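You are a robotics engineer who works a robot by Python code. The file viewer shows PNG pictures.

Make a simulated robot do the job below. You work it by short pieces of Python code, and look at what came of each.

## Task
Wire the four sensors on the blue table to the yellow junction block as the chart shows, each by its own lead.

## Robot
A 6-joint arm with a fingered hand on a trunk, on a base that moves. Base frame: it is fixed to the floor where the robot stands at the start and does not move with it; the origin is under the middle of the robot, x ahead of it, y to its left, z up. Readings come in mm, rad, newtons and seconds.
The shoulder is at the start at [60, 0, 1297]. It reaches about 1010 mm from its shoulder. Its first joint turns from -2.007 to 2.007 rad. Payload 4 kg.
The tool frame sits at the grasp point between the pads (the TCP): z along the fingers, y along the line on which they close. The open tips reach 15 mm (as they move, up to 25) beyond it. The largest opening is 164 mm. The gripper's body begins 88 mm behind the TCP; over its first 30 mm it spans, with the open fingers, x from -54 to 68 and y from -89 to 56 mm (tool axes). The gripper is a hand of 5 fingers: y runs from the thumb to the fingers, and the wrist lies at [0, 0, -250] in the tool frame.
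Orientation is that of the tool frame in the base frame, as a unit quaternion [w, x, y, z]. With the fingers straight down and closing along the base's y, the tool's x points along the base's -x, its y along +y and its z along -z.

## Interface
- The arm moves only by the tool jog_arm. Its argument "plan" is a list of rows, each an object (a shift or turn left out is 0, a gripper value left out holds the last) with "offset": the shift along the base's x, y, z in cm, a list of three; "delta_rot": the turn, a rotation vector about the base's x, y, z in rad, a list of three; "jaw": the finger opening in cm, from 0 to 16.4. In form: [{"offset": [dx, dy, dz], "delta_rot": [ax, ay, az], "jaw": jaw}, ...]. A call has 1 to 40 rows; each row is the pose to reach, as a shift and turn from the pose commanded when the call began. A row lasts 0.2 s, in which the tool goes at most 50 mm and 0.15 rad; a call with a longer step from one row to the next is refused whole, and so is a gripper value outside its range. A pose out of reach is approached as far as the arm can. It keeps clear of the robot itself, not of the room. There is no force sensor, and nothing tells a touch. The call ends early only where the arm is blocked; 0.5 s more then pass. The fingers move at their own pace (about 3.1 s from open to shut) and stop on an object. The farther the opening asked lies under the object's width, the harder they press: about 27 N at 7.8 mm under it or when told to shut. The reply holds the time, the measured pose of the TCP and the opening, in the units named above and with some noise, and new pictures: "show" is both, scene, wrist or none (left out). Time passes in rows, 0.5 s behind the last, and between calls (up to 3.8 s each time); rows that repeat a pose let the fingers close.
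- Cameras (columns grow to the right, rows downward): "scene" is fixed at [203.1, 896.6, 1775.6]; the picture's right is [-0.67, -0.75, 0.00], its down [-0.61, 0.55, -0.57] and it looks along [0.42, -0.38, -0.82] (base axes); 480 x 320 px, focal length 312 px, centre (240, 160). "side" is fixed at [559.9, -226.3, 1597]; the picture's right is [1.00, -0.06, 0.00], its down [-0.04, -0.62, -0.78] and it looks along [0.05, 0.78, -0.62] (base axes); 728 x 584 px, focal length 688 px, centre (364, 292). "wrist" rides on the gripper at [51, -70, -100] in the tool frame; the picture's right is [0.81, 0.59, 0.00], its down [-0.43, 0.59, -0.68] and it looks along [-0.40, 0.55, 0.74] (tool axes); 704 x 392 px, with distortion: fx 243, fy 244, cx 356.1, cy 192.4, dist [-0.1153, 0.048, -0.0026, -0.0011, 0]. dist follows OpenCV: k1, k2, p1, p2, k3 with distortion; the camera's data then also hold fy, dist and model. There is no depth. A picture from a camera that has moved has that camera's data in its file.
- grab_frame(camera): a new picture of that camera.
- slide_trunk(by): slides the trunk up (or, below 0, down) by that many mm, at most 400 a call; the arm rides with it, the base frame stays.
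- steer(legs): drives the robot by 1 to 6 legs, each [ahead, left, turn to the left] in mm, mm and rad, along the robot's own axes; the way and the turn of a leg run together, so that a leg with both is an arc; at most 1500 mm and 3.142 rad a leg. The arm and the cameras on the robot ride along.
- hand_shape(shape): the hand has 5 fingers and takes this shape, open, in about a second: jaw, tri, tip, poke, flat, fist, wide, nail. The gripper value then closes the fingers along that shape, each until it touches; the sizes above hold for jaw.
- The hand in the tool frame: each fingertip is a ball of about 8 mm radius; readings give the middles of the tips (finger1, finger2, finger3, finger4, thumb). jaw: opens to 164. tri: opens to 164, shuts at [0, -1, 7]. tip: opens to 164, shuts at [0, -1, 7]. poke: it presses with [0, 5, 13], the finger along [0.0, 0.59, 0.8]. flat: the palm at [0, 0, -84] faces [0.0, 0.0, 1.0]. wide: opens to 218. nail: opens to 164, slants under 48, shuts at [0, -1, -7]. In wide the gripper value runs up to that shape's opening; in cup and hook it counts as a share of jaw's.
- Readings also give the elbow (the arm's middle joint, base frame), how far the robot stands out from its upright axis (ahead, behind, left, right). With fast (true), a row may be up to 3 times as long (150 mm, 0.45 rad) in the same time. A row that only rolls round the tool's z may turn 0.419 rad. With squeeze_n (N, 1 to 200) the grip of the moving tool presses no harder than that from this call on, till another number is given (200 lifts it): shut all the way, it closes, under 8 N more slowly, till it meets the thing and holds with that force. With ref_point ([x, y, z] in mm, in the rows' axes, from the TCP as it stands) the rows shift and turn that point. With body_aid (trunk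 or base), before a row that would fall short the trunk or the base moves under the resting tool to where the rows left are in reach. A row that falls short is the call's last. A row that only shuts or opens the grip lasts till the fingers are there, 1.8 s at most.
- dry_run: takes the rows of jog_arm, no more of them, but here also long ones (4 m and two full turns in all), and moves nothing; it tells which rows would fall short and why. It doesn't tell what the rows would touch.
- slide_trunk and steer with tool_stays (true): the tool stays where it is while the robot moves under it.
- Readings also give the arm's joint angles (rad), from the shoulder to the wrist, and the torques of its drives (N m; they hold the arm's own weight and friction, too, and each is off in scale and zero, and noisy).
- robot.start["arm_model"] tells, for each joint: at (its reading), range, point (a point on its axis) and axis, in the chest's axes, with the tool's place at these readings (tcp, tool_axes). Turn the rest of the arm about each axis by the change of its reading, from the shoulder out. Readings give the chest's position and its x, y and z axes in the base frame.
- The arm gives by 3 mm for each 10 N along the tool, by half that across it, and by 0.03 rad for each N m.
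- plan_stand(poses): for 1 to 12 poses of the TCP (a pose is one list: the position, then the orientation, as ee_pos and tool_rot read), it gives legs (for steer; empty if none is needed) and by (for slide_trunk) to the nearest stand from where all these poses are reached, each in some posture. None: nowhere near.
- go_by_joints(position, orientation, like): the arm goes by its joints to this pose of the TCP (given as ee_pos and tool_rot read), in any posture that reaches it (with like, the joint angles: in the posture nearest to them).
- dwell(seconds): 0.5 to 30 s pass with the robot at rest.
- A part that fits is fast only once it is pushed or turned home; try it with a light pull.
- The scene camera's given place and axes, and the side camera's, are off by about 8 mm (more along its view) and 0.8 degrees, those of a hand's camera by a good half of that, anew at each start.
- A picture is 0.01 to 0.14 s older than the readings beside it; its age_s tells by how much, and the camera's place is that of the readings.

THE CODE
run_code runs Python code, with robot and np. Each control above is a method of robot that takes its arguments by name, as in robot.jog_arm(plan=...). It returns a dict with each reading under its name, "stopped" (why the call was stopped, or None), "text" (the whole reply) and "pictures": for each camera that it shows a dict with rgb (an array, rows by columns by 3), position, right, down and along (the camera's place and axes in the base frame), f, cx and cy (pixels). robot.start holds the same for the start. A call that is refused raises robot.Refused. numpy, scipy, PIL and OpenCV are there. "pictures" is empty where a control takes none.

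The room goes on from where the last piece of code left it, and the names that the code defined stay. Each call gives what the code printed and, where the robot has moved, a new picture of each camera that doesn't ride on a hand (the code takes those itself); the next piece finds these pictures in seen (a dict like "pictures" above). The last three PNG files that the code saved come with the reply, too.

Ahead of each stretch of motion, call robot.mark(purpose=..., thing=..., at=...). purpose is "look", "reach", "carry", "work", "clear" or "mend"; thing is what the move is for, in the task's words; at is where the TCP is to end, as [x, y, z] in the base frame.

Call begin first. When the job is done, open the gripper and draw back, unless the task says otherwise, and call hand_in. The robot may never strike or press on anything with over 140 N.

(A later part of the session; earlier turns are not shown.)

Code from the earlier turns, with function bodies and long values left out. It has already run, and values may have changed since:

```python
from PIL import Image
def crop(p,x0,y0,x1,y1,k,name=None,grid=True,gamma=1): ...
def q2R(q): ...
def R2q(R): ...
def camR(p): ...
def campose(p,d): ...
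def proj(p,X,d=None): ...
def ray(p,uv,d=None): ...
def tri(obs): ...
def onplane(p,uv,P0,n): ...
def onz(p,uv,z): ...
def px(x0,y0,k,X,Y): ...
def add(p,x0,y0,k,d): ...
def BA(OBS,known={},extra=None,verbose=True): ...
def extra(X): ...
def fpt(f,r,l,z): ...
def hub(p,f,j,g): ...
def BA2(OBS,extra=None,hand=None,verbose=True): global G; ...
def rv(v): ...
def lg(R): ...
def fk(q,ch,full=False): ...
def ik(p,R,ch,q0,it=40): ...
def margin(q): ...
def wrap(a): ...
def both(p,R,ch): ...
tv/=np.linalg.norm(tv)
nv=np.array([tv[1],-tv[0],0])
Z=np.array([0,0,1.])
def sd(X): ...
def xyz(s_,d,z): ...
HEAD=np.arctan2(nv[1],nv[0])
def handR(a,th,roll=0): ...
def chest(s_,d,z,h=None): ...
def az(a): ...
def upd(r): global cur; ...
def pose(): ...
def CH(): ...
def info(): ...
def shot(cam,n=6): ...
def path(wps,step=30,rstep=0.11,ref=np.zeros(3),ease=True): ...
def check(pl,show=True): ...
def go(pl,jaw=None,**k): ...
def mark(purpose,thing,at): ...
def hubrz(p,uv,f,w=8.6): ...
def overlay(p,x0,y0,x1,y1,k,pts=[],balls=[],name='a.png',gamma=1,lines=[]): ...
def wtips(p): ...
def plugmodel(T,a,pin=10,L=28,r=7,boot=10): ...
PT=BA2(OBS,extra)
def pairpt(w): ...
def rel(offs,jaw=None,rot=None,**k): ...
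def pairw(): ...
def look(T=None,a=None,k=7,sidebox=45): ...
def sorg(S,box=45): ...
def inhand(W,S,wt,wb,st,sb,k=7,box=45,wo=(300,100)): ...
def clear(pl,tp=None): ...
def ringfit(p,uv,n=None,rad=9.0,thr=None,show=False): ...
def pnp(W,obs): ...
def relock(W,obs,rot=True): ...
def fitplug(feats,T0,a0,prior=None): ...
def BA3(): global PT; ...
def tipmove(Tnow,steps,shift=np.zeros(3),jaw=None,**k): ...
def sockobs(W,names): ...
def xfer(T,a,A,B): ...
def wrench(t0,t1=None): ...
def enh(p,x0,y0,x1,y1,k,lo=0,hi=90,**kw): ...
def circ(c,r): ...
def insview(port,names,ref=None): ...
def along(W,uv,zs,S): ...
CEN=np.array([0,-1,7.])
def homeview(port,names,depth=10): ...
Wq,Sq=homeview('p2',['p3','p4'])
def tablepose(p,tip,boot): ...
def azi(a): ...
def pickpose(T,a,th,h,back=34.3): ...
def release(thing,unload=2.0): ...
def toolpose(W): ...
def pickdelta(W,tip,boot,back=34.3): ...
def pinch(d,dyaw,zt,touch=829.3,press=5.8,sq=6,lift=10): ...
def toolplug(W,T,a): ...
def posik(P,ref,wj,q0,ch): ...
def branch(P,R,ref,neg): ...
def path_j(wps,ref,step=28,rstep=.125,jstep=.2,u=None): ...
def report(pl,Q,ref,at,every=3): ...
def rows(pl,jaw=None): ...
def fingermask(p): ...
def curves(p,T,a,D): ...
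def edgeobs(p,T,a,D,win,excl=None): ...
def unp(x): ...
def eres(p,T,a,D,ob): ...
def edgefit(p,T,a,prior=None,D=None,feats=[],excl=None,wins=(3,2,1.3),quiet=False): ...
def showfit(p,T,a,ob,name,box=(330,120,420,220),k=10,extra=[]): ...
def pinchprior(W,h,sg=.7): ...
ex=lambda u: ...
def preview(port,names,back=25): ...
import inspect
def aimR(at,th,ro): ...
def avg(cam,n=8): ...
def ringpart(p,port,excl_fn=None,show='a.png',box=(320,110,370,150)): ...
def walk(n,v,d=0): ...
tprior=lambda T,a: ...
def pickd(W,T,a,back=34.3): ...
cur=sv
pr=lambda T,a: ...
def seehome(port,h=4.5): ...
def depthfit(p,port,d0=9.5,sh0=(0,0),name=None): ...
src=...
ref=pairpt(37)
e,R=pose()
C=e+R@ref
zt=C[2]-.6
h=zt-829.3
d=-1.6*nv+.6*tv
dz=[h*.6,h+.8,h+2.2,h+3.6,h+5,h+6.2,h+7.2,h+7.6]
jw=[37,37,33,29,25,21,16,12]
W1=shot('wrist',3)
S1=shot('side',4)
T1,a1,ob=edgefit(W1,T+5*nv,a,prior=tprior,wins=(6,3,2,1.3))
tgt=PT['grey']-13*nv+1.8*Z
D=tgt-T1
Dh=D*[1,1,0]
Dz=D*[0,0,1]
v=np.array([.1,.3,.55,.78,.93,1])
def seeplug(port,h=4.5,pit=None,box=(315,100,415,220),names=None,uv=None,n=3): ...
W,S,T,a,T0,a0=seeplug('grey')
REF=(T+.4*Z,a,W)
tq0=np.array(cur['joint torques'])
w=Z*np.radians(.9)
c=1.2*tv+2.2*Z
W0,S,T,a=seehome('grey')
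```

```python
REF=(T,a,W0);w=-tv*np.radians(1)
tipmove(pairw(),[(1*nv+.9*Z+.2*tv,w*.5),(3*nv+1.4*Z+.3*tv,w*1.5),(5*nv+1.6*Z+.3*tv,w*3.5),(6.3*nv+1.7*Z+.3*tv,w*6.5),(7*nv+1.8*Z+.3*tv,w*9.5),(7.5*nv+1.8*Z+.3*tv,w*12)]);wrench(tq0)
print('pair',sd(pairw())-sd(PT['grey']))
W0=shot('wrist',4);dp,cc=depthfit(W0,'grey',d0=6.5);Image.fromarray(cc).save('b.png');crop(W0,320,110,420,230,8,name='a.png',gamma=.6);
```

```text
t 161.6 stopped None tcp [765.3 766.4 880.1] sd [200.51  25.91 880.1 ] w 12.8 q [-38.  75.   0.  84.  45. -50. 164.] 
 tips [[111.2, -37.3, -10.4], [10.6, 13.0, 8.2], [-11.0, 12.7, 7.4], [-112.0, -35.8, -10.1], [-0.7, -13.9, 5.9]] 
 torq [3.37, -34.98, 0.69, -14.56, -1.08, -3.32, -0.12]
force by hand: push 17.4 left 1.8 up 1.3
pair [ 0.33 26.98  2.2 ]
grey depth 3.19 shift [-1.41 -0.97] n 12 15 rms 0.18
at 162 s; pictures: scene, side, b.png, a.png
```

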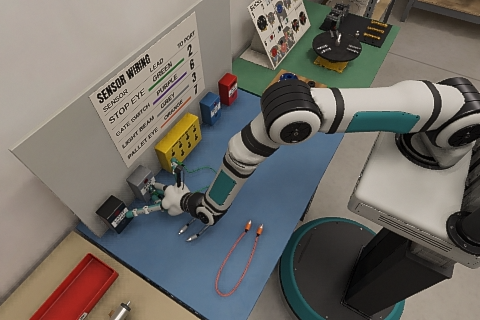

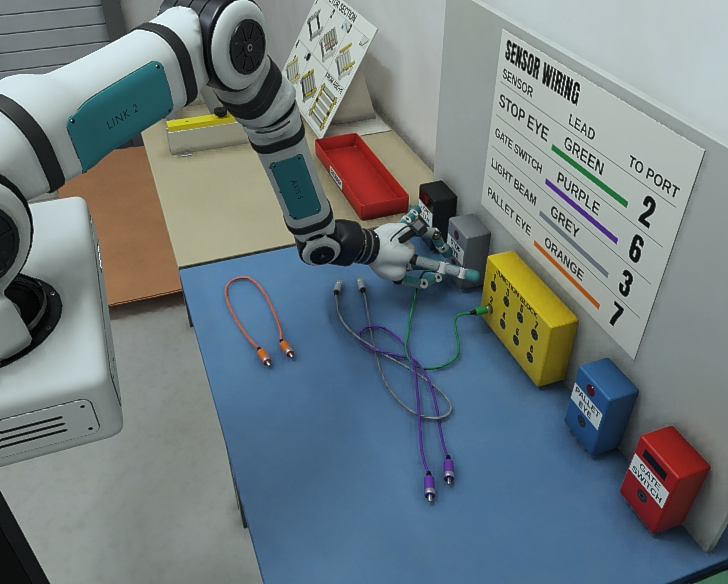

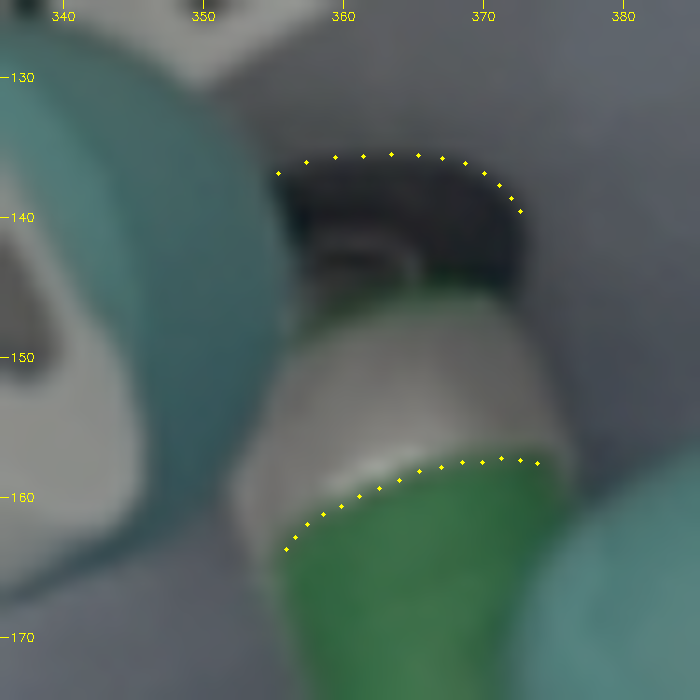

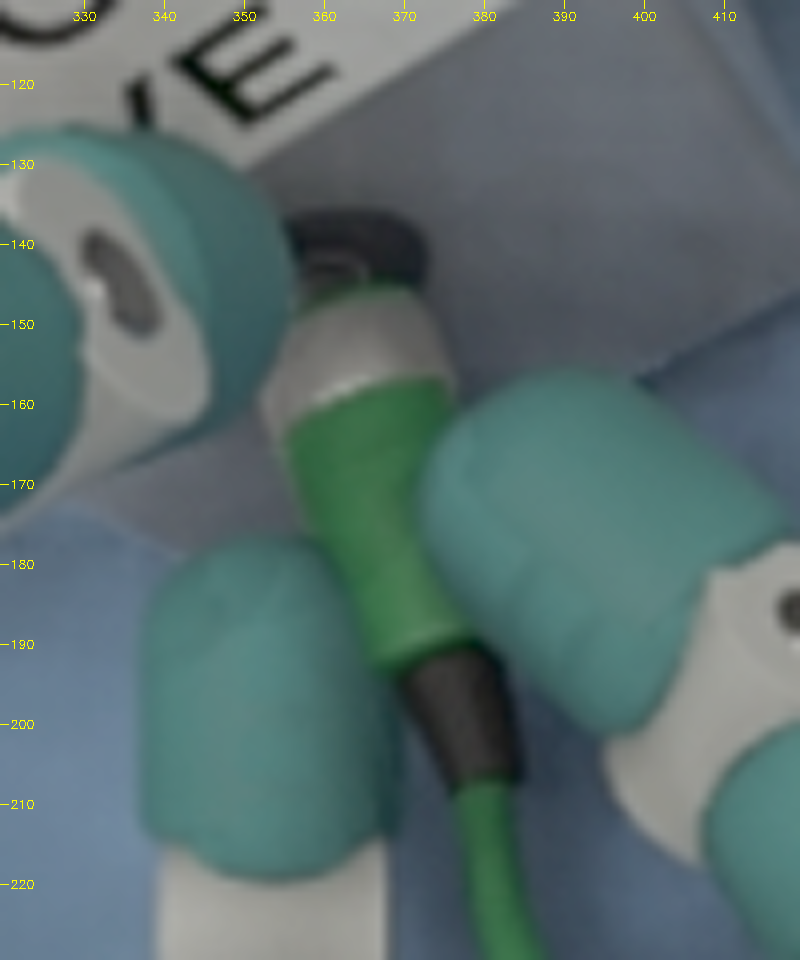

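```python
def inhole(W0,port,d0,h=4.7,sh=None):
    """pose of a plug whose pin is in the hole"""
    W=relock(W0,{port:proj(W0,PT[port])+sh})
    def pr(T,a):
        o=T-PT[port];return np.r_[(o@tv)/.4,o[2]/.4,pinchprior(W,h,1.5)(T,a)]
    T,a,ob=edgefit(W,PT[port]+d0*nv,nv,prior=pr,wins=(4,2.5,1.5));print('apex',sd(T)-sd(PT[port]));toolplug(W,T,a)
    showfit(W,T,a,ob,'a.png',box=(325,115,415,220),k=10,extra=[circ(PT[port],9)]);return W,T,a
W,T,a=inhole(W0,'grey',3.5,sh=np.array([-1.41,-.97]))
```

```text
relock [-0.47 -0.57 -0.65 -0.47  0.42 -0.02] 0.0029166008491756656
fit: tip [200.13  -6.94 864.06] yaw -0.3 pitch 5.6 n 37 rms 0.19 sig [0.47 0.34 0.49] [0.69 1.57]
apex [-0.21 -4.04  1.07]
tip in tool [ 0.88  1.16 36.66] theta 60.2 yaw 1.4 pinch behind tip 30.9 pair above axis 4.2 lat -0.3
at 162 s; pictures: a.png
```

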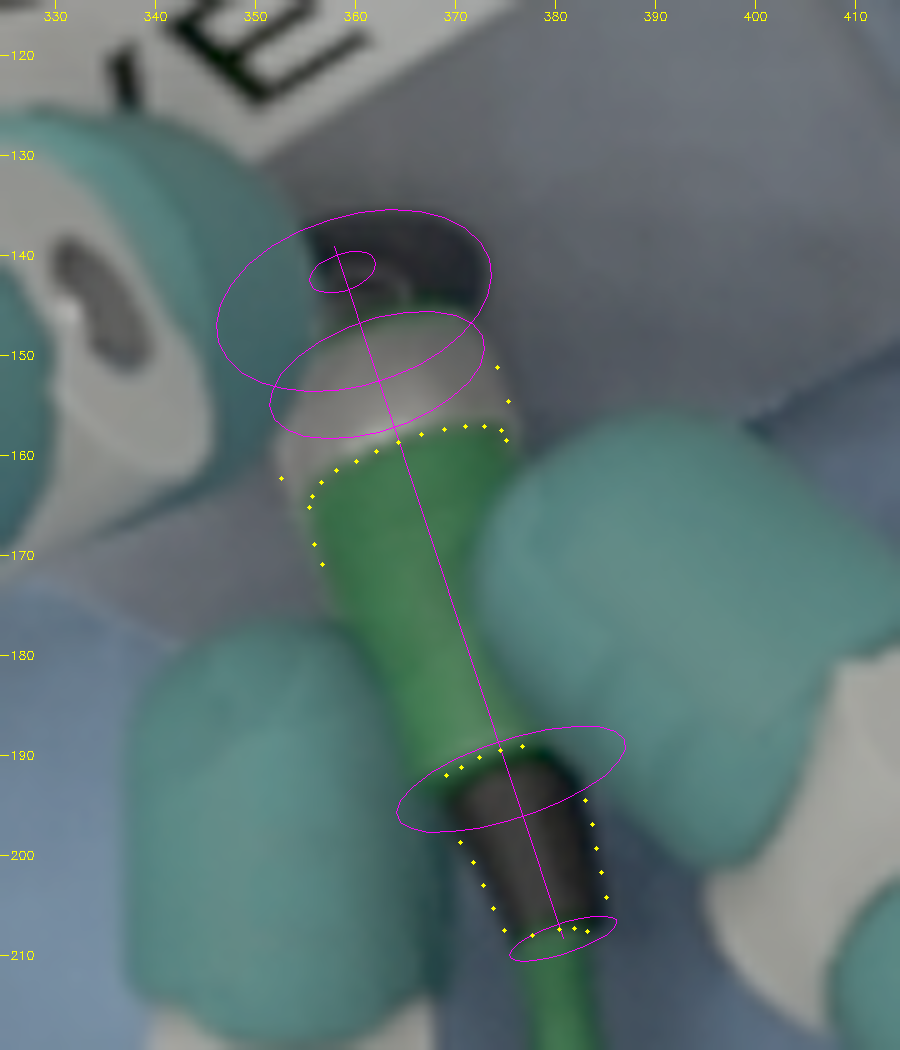

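```python
rel([1.2*Z,2.4*Z+.5*nv,3*Z+2*nv,3.2*Z+3.5*nv]);wrench(tq0)
print('pair',sd(pairw())-sd(PT['grey']))
exec(inspect.getsource(depthfit).replace("return x[2],cc","return x[2],cc,x[:2]")) if False else None
src=src.replace("return x[2],cc","return x[2],cc,x[:2]");exec(src)
W0=shot('wrist',4);dp,cc,sh=depthfit(W0,'grey',d0=7);Image.fromarray(cc).save('b.png');W,T,a=inhole(W0,'grey',dp,sh=sh)
```

```text
t 162.9 stopped None tcp [770.6 766.5 882.6] sd [199.06  20.81 882.6 ] w 12.7 q [-37.  75.   0.  84.  45. -50. 164.] 
 tips [[111.2, -37.3, -10.4], [10.6, 13.0, 8.2], [-11.2, 10.9, 7.8], [-112.0, -35.8, -10.1], [-0.7, -13.9, 5.9]] 
 torq [3.92, -35.68, 0.82, -15.23, -1.15, -3.72, -0.07]
force by hand: push 18.8 left 1.7 up 2.3
pair [-0.99 21.26  5.45]
grey depth 8.71 shift [0.14 0.45] n 12 15 rms 0.08
relock [ 0.23  0.02  0.14  0.05 -0.15 -0.06] 0.0009147497611650124
fit: tip [199.73 -10.76 864.85] yaw -0.2 pitch 1.6 n 36 rms 0.14 sig [0.51 0.4  0.48] [0.62 1.38]
apex [-0.6  -7.86  1.87]
tip in tool [ 0.38  3.2  37.23] theta 64.3 yaw 1.4 pinch behind tip 30.1 pair above axis 4.8 lat 0.1
at 163 s; pictures: scene, side, b.png, a.png
```

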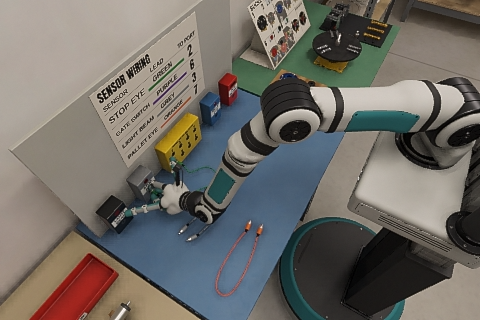

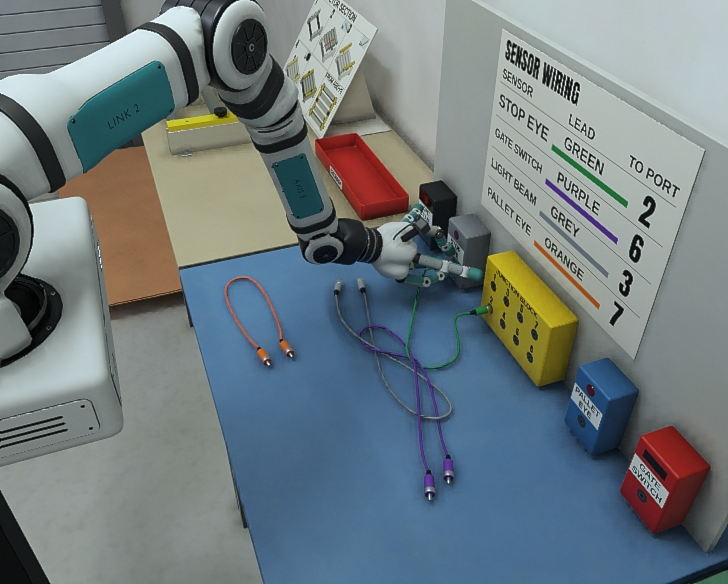

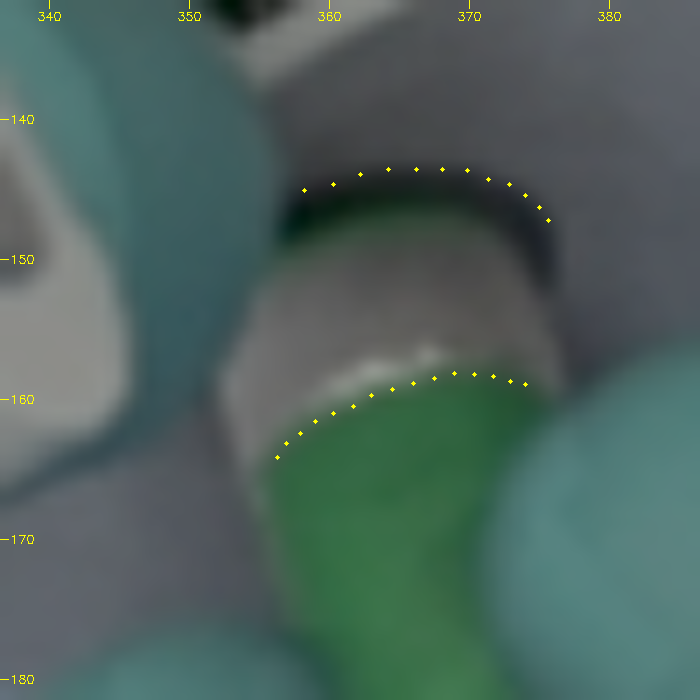

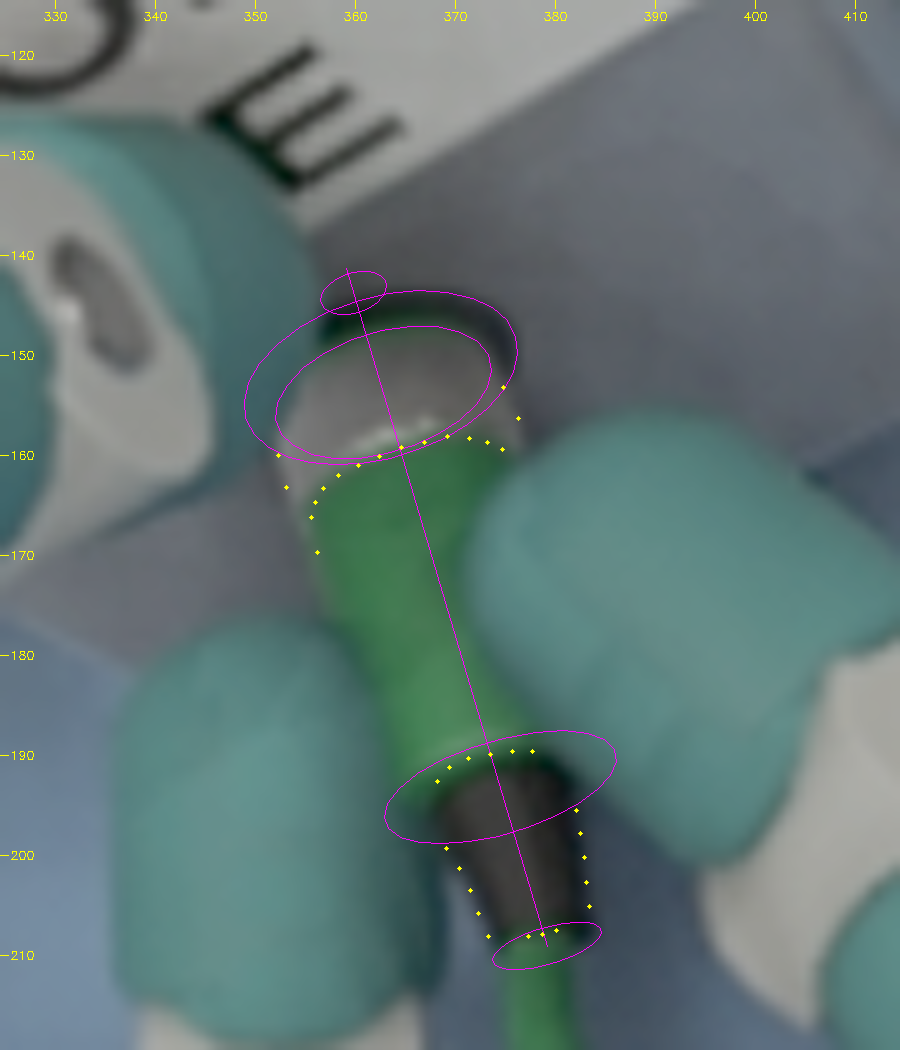

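```python
rel([1.5*nv,3*nv+.1*Z,4.2*nv+.2*Z]);wrench(tq0)
print('pair',sd(pairw())-sd(PT['grey']))
W0=shot('wrist',4);dp,cc,sh=depthfit(W0,'grey',d0=9.5);Image.fromarray(cc).save('b.png');crop(W0,320,110,420,230,8,name='a.png',gamma=.6);
```

```text
t 163.8 stopped None tcp [770.6 765.6 881.7] sd [198.2   21.07 881.7 ] w 12.7 q [-37.  75.   0.  84.  45. -50. 164.] 
 tips [[111.2, -37.3, -10.4], [9.8, 12.2, 7.1], [-12.3, 9.6, 6.7], [-112.0, -35.8, -10.1], [-0.7, -13.9, 5.9]] 
 torq [5.32, -37.69, 0.79, -17.03, -1.28, -4.07, -0.08]
force by hand: push 23.9 left 2.2 up 1.6
pair [-0.94 22.19  5.94]
grey depth 9.36 shift [-1.64 -0.92] n 13 15 rms 0.12
at 164 s; pictures: scene, side, b.png, a.png
```

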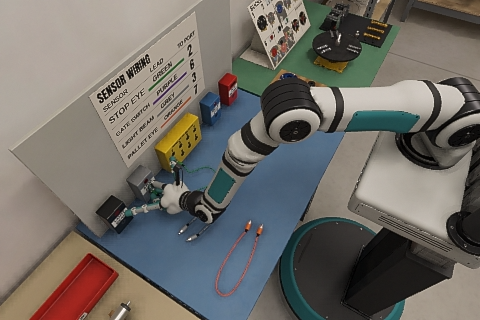

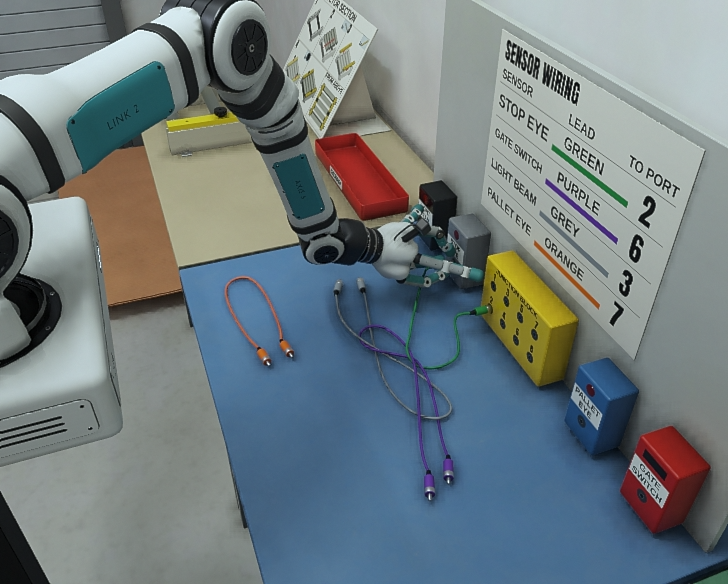

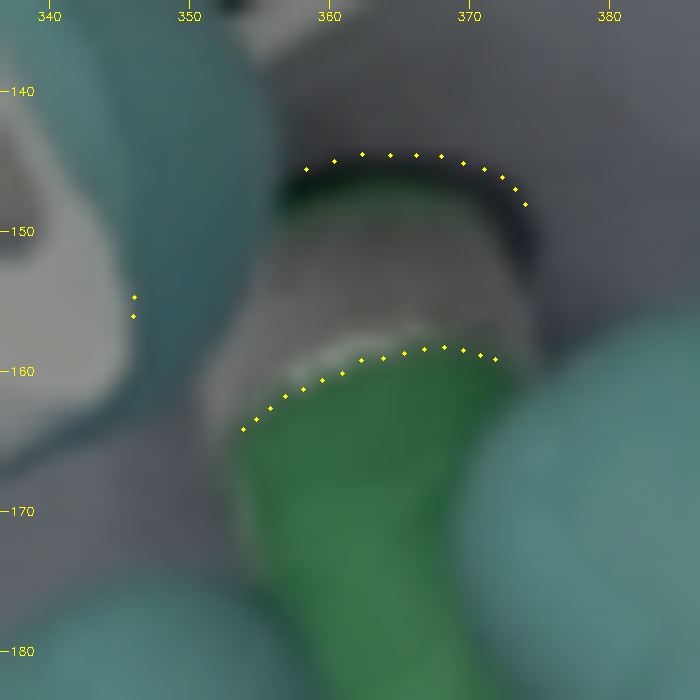

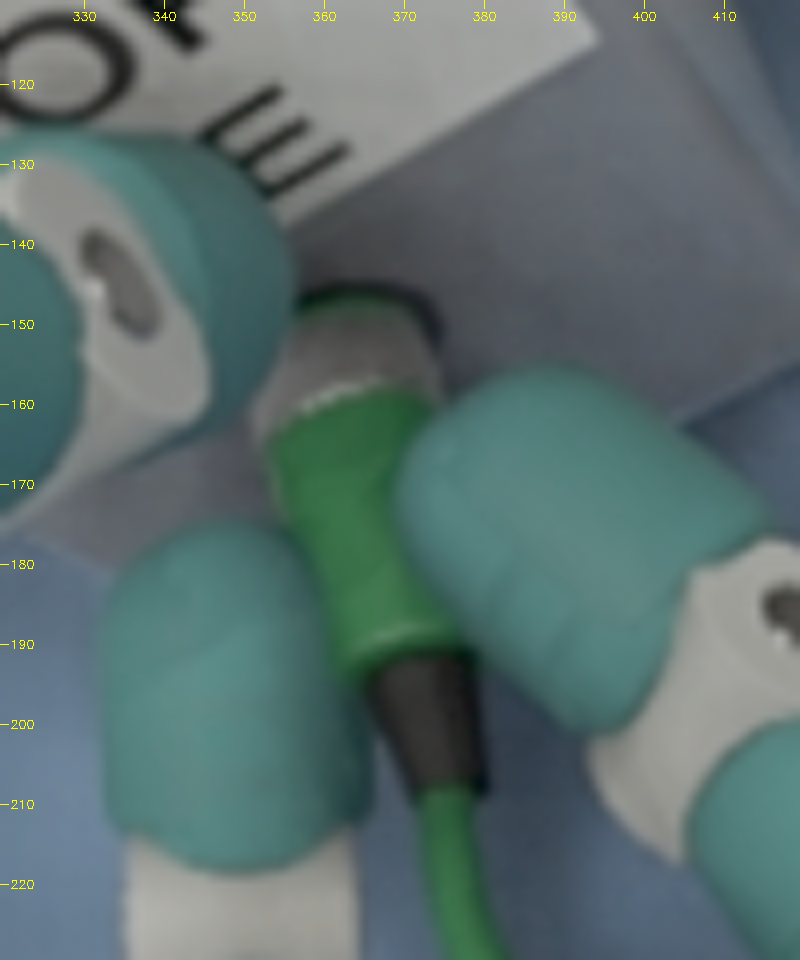

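```python
rel([.8*tv,1.5*nv+1.4*tv,3*nv+1.7*tv,4.2*nv+1.9*tv],squeeze_n=18);wrench(tq0)
print('pair',sd(pairw())-sd(PT['grey']))
W0=shot('wrist',4);dp,cc,sh=depthfit(W0,'grey',d0=9.5);Image.fromarray(cc).save('b.png');crop(W0,320,110,420,230,8,name='a.png',gamma=.6);
```

```text
t 165.3 stopped None tcp [774.7 773.7 888.4] sd [204.76  14.79 888.4 ] w 4.0 q [-37.  76.   0.  82.  45. -50. 163.] 
 tips [[111.8, -36.0, -10.5], [-6.7, 14.1, 2.1], [6.9, -4.2, -5.6], [-112.0, -35.8, -10.1], [0.4, -10.9, 5.1]] 
 torq [6.2, -28.69, 0.66, -10.28, 0.08, -1.89, -0.2]
force by hand: push 16.9 left -2.6 up -5.2
pair [ 4.23 21.25 21.56]
grey depth 6.72 shift [-0.28 -0.49] n 15 7 rms 0.15
at 166 s; pictures: scene, side, b.png, a.png
```

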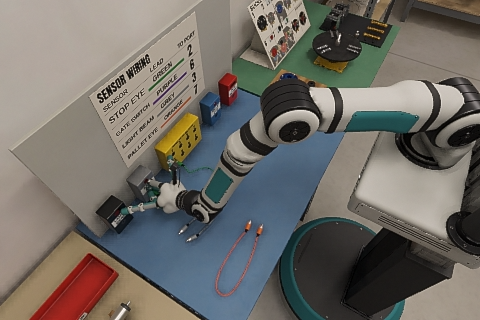

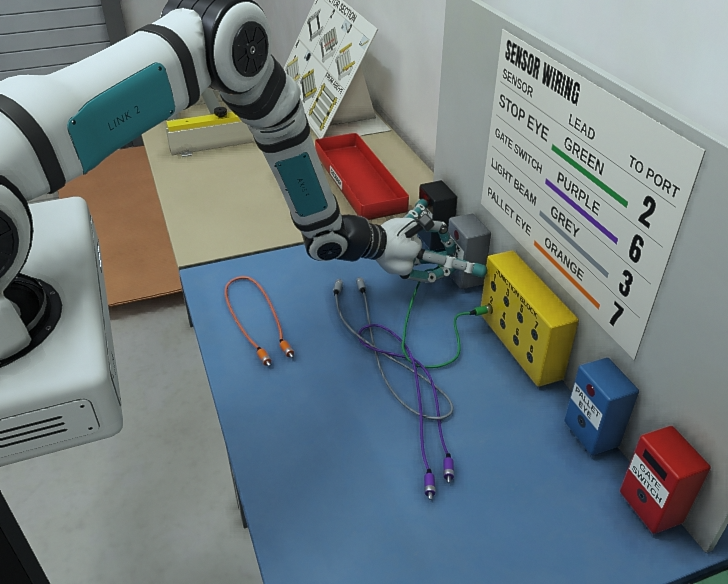

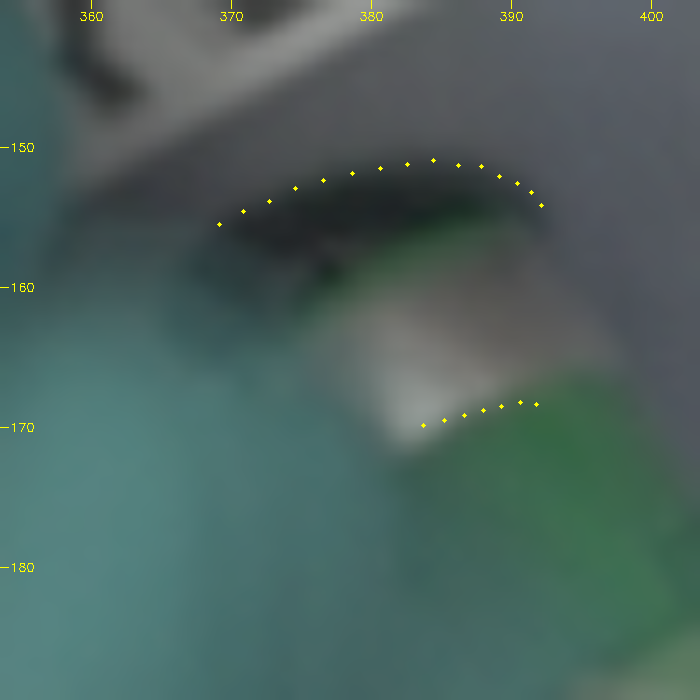

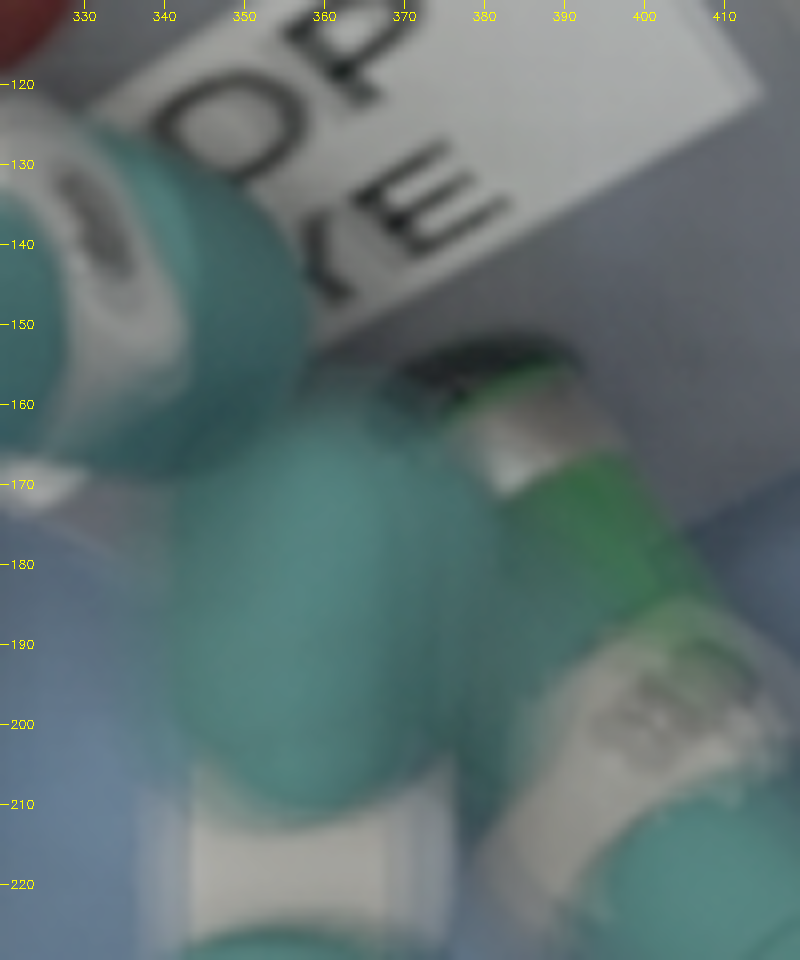

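```python
mark('mend','green lead plug at STOP EYE socket',pose()[0]-22*nv+8*Z)
rel([-6*nv+2*Z,-12*nv+5*Z,-18*nv+8*Z,-23*nv+10*Z,-25*nv+10*Z],jaw=[14,24,34,42,42],squeeze_n=1)
upd(robot.dwell(seconds=0.5));info()
W0=shot('wrist',4);S=shot('side',6)
crop(W0,320,110,440,250,7,name='a.png',gamma=.6)
overlay(S,410,245,470,300,18,lines=plugmodel(PT['grey']+10*nv,nv),name='b.png',gamma=.7);
```

```text
t 167.6 stopped None tcp [761.  765.9 896.4] sd [201.29  30.17 896.4 ] w 42.6 q [-38.  73.   0.  87.  45. -52. 165.] 
 tips [[113.1, -37.6, -10.7], [16.7, 23.0, 6.0], [-17.1, 24.0, 6.1], [-111.6, -37.1, -11.0], [0.2, -27.6, 6.4]] 
 torq [-0.91, -26.94, 0.92, -6.61, -0.23, -1.22, -0.1]
t 168.1 stopped None tcp [761.  765.8 896.2] sd [201.19  30.2  896.2 ] w 42.8 q [-38.  73.   0.  87.  45. -52. 165.] 
 tips [[113.1, -37.6, -10.7], [16.7, 23.0, 6.0], [-17.1, 24.0, 6.1], [-111.6, -37.1, -11.0], [0.2, -29.0, 5.7]] 
 torq [-0.89, -27.36, 0.84, -6.57, -0.31, -1.23, -0.08]
at 168 s; pictures: scene, side, a.png, b.png
```

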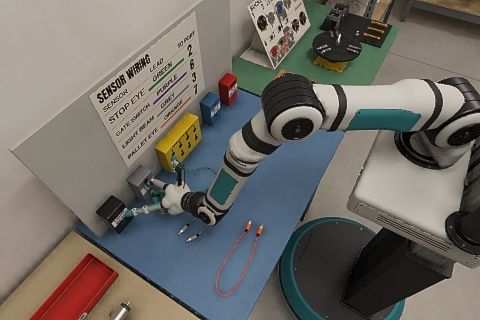

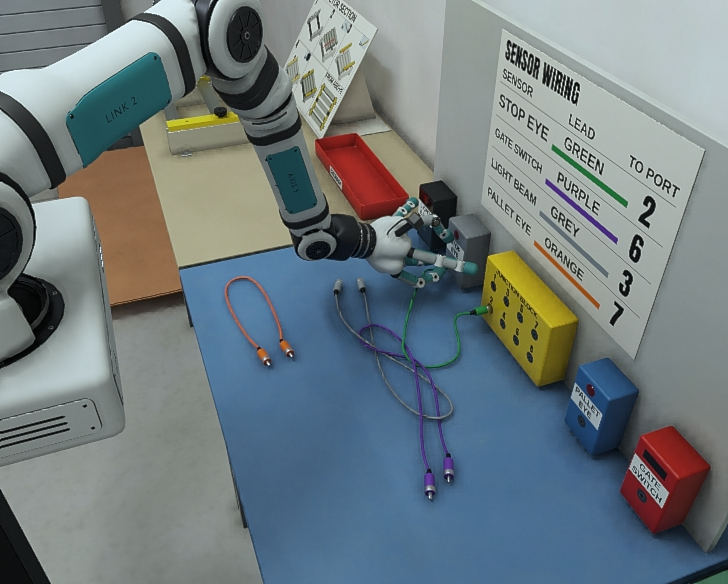

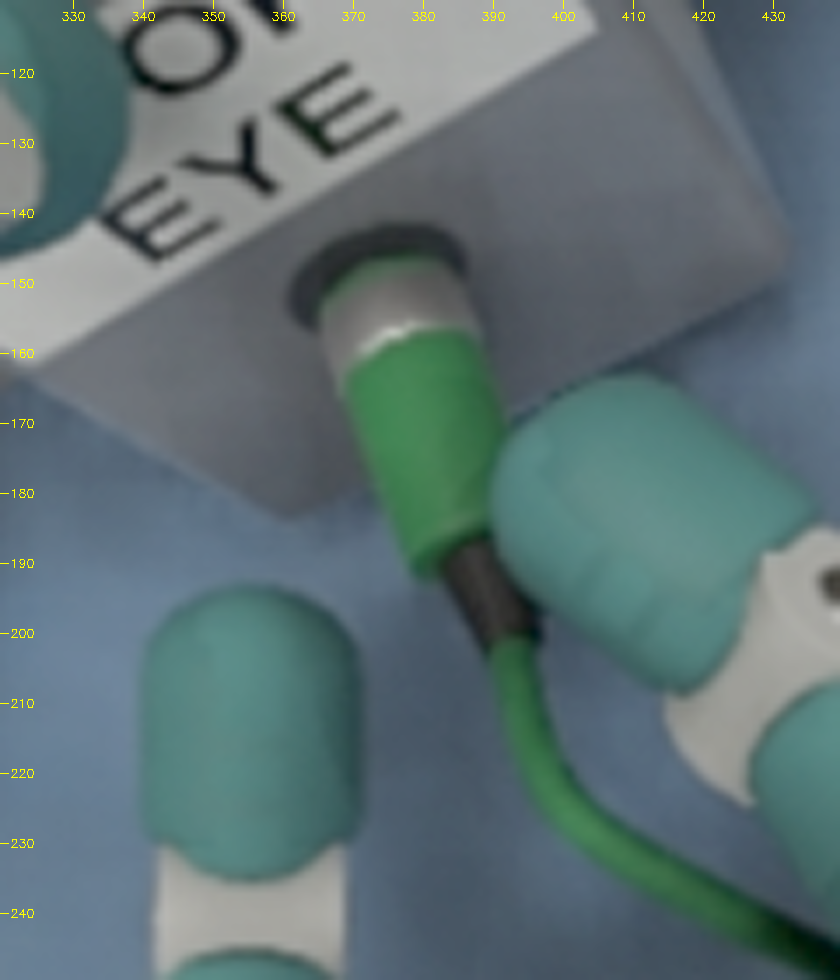

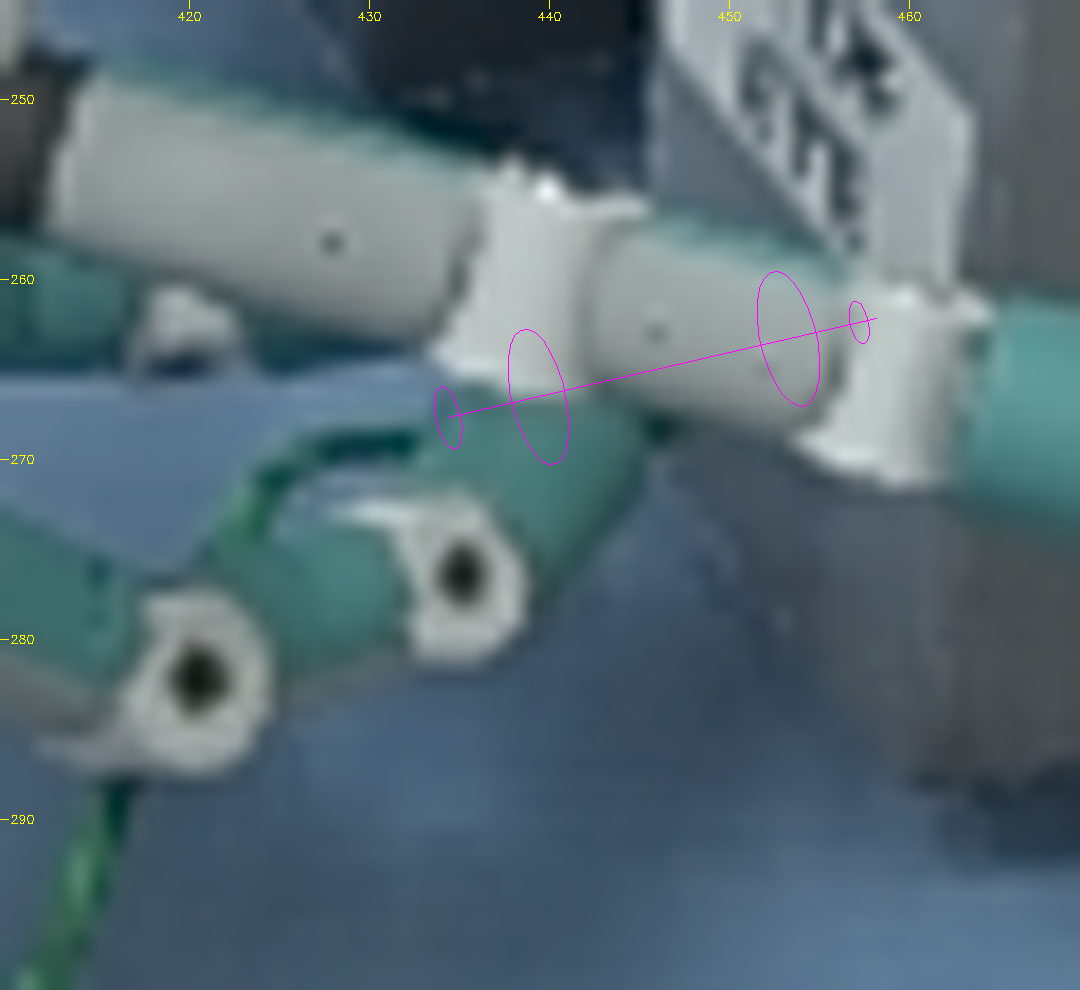

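```python
dp,cc,sh=depthfit(W0,'grey',d0=7.5);Wl=relock(W0,{'grey':proj(W0,PT['grey'])+sh});off=toolpose(Wl)[0]-pose()[0];print(sd(PT['grey']+off)-sd(PT['grey']))
Rt=handR(nv,np.radians(68),np.radians(-1));Pt=PT['grey']-22*nv-off*.5
pl=path([(Pt,Rt)],step=9,rstep=.07,ref=CEN);check(pl);clear(pl)
mark('mend','green lead plug at STOP EYE socket',pl[-1][0])
go(pl,jaw=[42]*(len(pl)-1)+[37])
W0=shot('wrist',3);dp,cc,sh=depthfit(W0,'grey',d0=7.5);Wl=relock(W0,{'grey':proj(W0,PT['grey'])+sh});e,R=toolpose(Wl);print('CEN',sd(e+R@CEN)-sd(PT['grey']),sd(pose()[0]+pose()[1]@CEN)-sd(PT['grey']))
overlay(Wl,320,110,430,230,8,lines=plugmodel(PT['grey']+dp*nv,nv),name='a.png',gamma=.6);
```

```text
grey depth 6.3 shift [-0.32 -1.13] n 21 15 rms 0.15
relock [-0.61 -0.02 -0.39 -0.13  0.46  0.18] 0.0026922134057940643
[0.8  0.64 0.45]
rows 5 margin deg 7.5 err 0.0 max dq 0.03 min|j6| 52.0 end q [-39.  79.   0.  81.  47. -53. 163.] wrist min d,z 257.0 958.0
tips min d [21. 29. 29. 22.  9.] min z [905. 841. 840. 901. 889.]
t 169.5 stopped None tcp [765.4 766.9 862.7] sd [200.96  25.67 862.7 ] w 39.4 q [-39.  79.   0.  81.  47. -53. 163.] 
 tips [[112.4, -37.3, -9.7], [16.9, 21.9, 5.9], [-16.1, 22.1, 5.8], [-111.9, -36.4, -10.1], [-0.4, -27.2, 5.9]] 
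 torq [-1.06, -27.99, 0.89, -5.99, -0.15, -1.05, -0.03]
 miss [-0.31  0.95 -1.75] [-0.33  0.08  0.12]
grey depth 6.66 shift [-2.57 -1.33] n 12 15 rms 0.31
relock [-0.51 -0.96 -1.09 -0.72  0.55 -0.15] 0.004511310313091599
CEN [ 1.71 21.68 -1.11] [ 0.61 21.71 -2.  ]
at 169 s; pictures: scene, side, a.png
```

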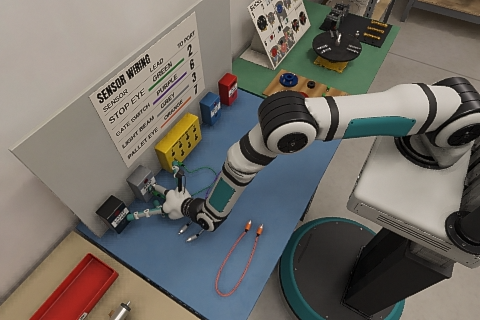

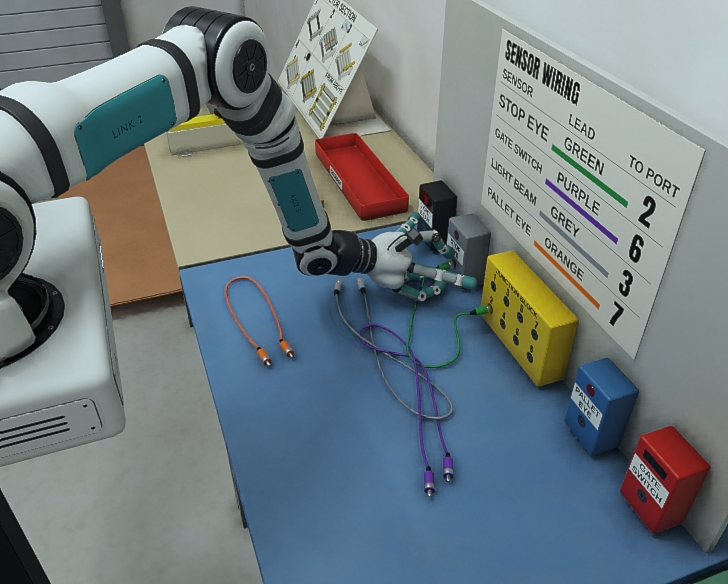

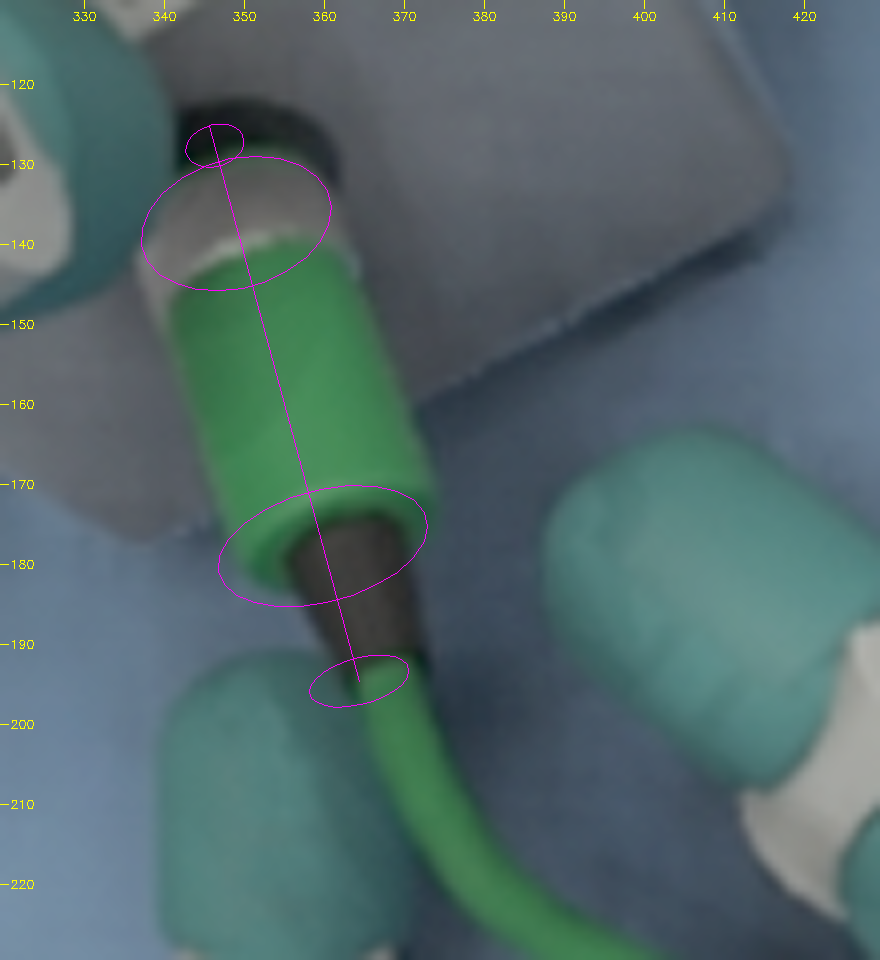

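```python
c=-1.3*tv+1.3*Z
rel([c*.6,c,c+.01*nv],jaw=[28,18,0],squeeze_n=15)
upd(robot.dwell(seconds=0.5));info();tq0=np.array(cur['joint torques'])
W0=shot('wrist',3);dp,cc,sh=depthfit(W0,'grey',d0=6.5);crop(W0,320,110,420,230,8,name='a.png',gamma=.6);print(sd(pose()[0]+pose()[1]@CEN)-sd(PT['grey']))
```

```text
t 171.6 stopped None tcp [764.6 766.1 865.2] sd [200.43  26.67 865.2 ] w 14.5 q [-39.  79.   0.  81.  47. -53. 163.] 
 tips [[103.0, -33.0, -2.9], [8.7, 11.2, 5.5], [-7.8, 10.4, 4.6], [-102.3, -33.0, -1.2], [-0.4, -12.9, 4.7]] 
 torq [-1.12, -25.85, 0.79, -5.76, -0.27, -0.87, -0.07]
t 172.1 stopped None tcp [764.5 766.1 865.1] sd [200.46  26.76 865.1 ] w 14.3 q [-39.  79.   0.  81.  47. -53. 163.] 
 tips [[92.7, -29.7, 3.3], [8.7, 11.2, 5.5], [-7.8, 10.4, 4.6], [-95.0, -31.1, 2.9], [0.3, -12.8, 6.0]] 
 torq [-1.07, -25.74, 0.95, -5.33, -0.18, -0.74, -0.07]
grey depth 7.45 shift [-2.71 -0.01] n 14 4 rms 0.16
[ 0.11 22.8   0.43]
at 172 s; pictures: scene, side, a.png
```

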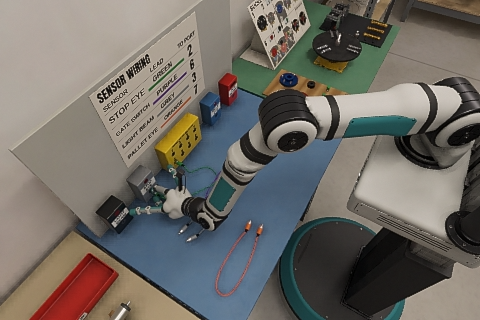

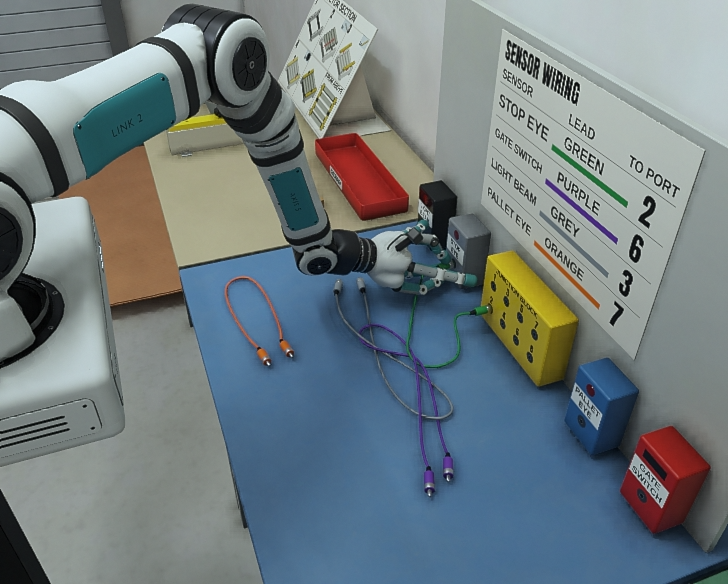

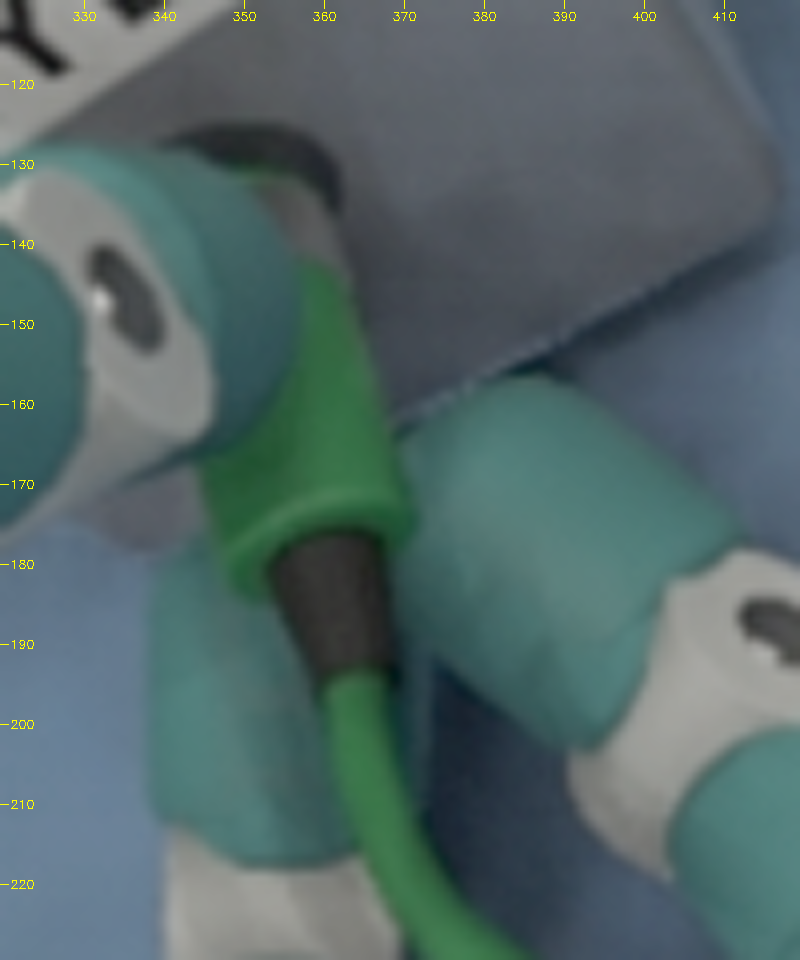

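```python
mark('work','green lead plug into STOP EYE socket',pose()[0]+3.5*nv)
rel([2*nv+1*Z,5*nv+1.6*Z+.3*tv,8.5*nv+2.2*Z+.6*tv,11.5*nv+2.6*Z+.9*tv,13.5*nv+2.9*Z+1*tv]);wrench(tq0)
Wa1=shot('wrist',4);depthfit(Wa1,'grey',d0=9.3,sh0=sh)
rel([2*nv+.3*Z+.2*tv,4*nv+.5*Z+.4*tv]);wrench(tq0)
Wa2=shot('wrist',4);depthfit(Wa2,'grey',d0=9.3,sh0=sh)
Image.fromarray(np.hstack([crop(P_,330,120,385,205,11,gamma=.6) for P_ in (Wa1,Wa2,Wq)])).save('a.png')
```

```text
t 173.4 stopped None tcp [770.5 769.4 869. ] sd [201.87  20.06 869.  ] w 14.7 q [-38.  79.   0.  80.  47. -52. 162.] 
 tips [[89.0, -28.5, 5.1], [8.8, 12.3, 5.7], [-7.9, 11.3, 5.6], [-95.0, -31.1, 2.9], [0.9, -10.1, 4.2]] 
 torq [3.87, -31.05, 0.74, -10.07, -0.43, -1.74, -0.07]
force by hand: push 15.2 left 0.2 up -2.0
grey depth 10.09 shift [-3.01  0.19] n 11 3 rms 0.07
t 173.9 stopped None tcp [772.5 769.2 868.4] sd [201.09  18.2  868.4 ] w 15.1 q [-38.  79.   0.  80.  47. -52. 162.] 
 tips [[89.0, -28.5, 5.1], [8.0, 12.8, 5.6], [-7.9, 11.3, 5.6], [-95.3, -30.2, 3.1], [-0.1, -9.4, 3.4]] 
 torq [4.86, -31.16, 0.97, -11.99, -0.49, -1.73, -0.04]
force by hand: push 20.3 left 0.9 up -4.4
grey depth 10.08 shift [-2.02 -1.48] n 11 4 rms 0.11
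at 174 s; pictures: scene, side, a.png
```

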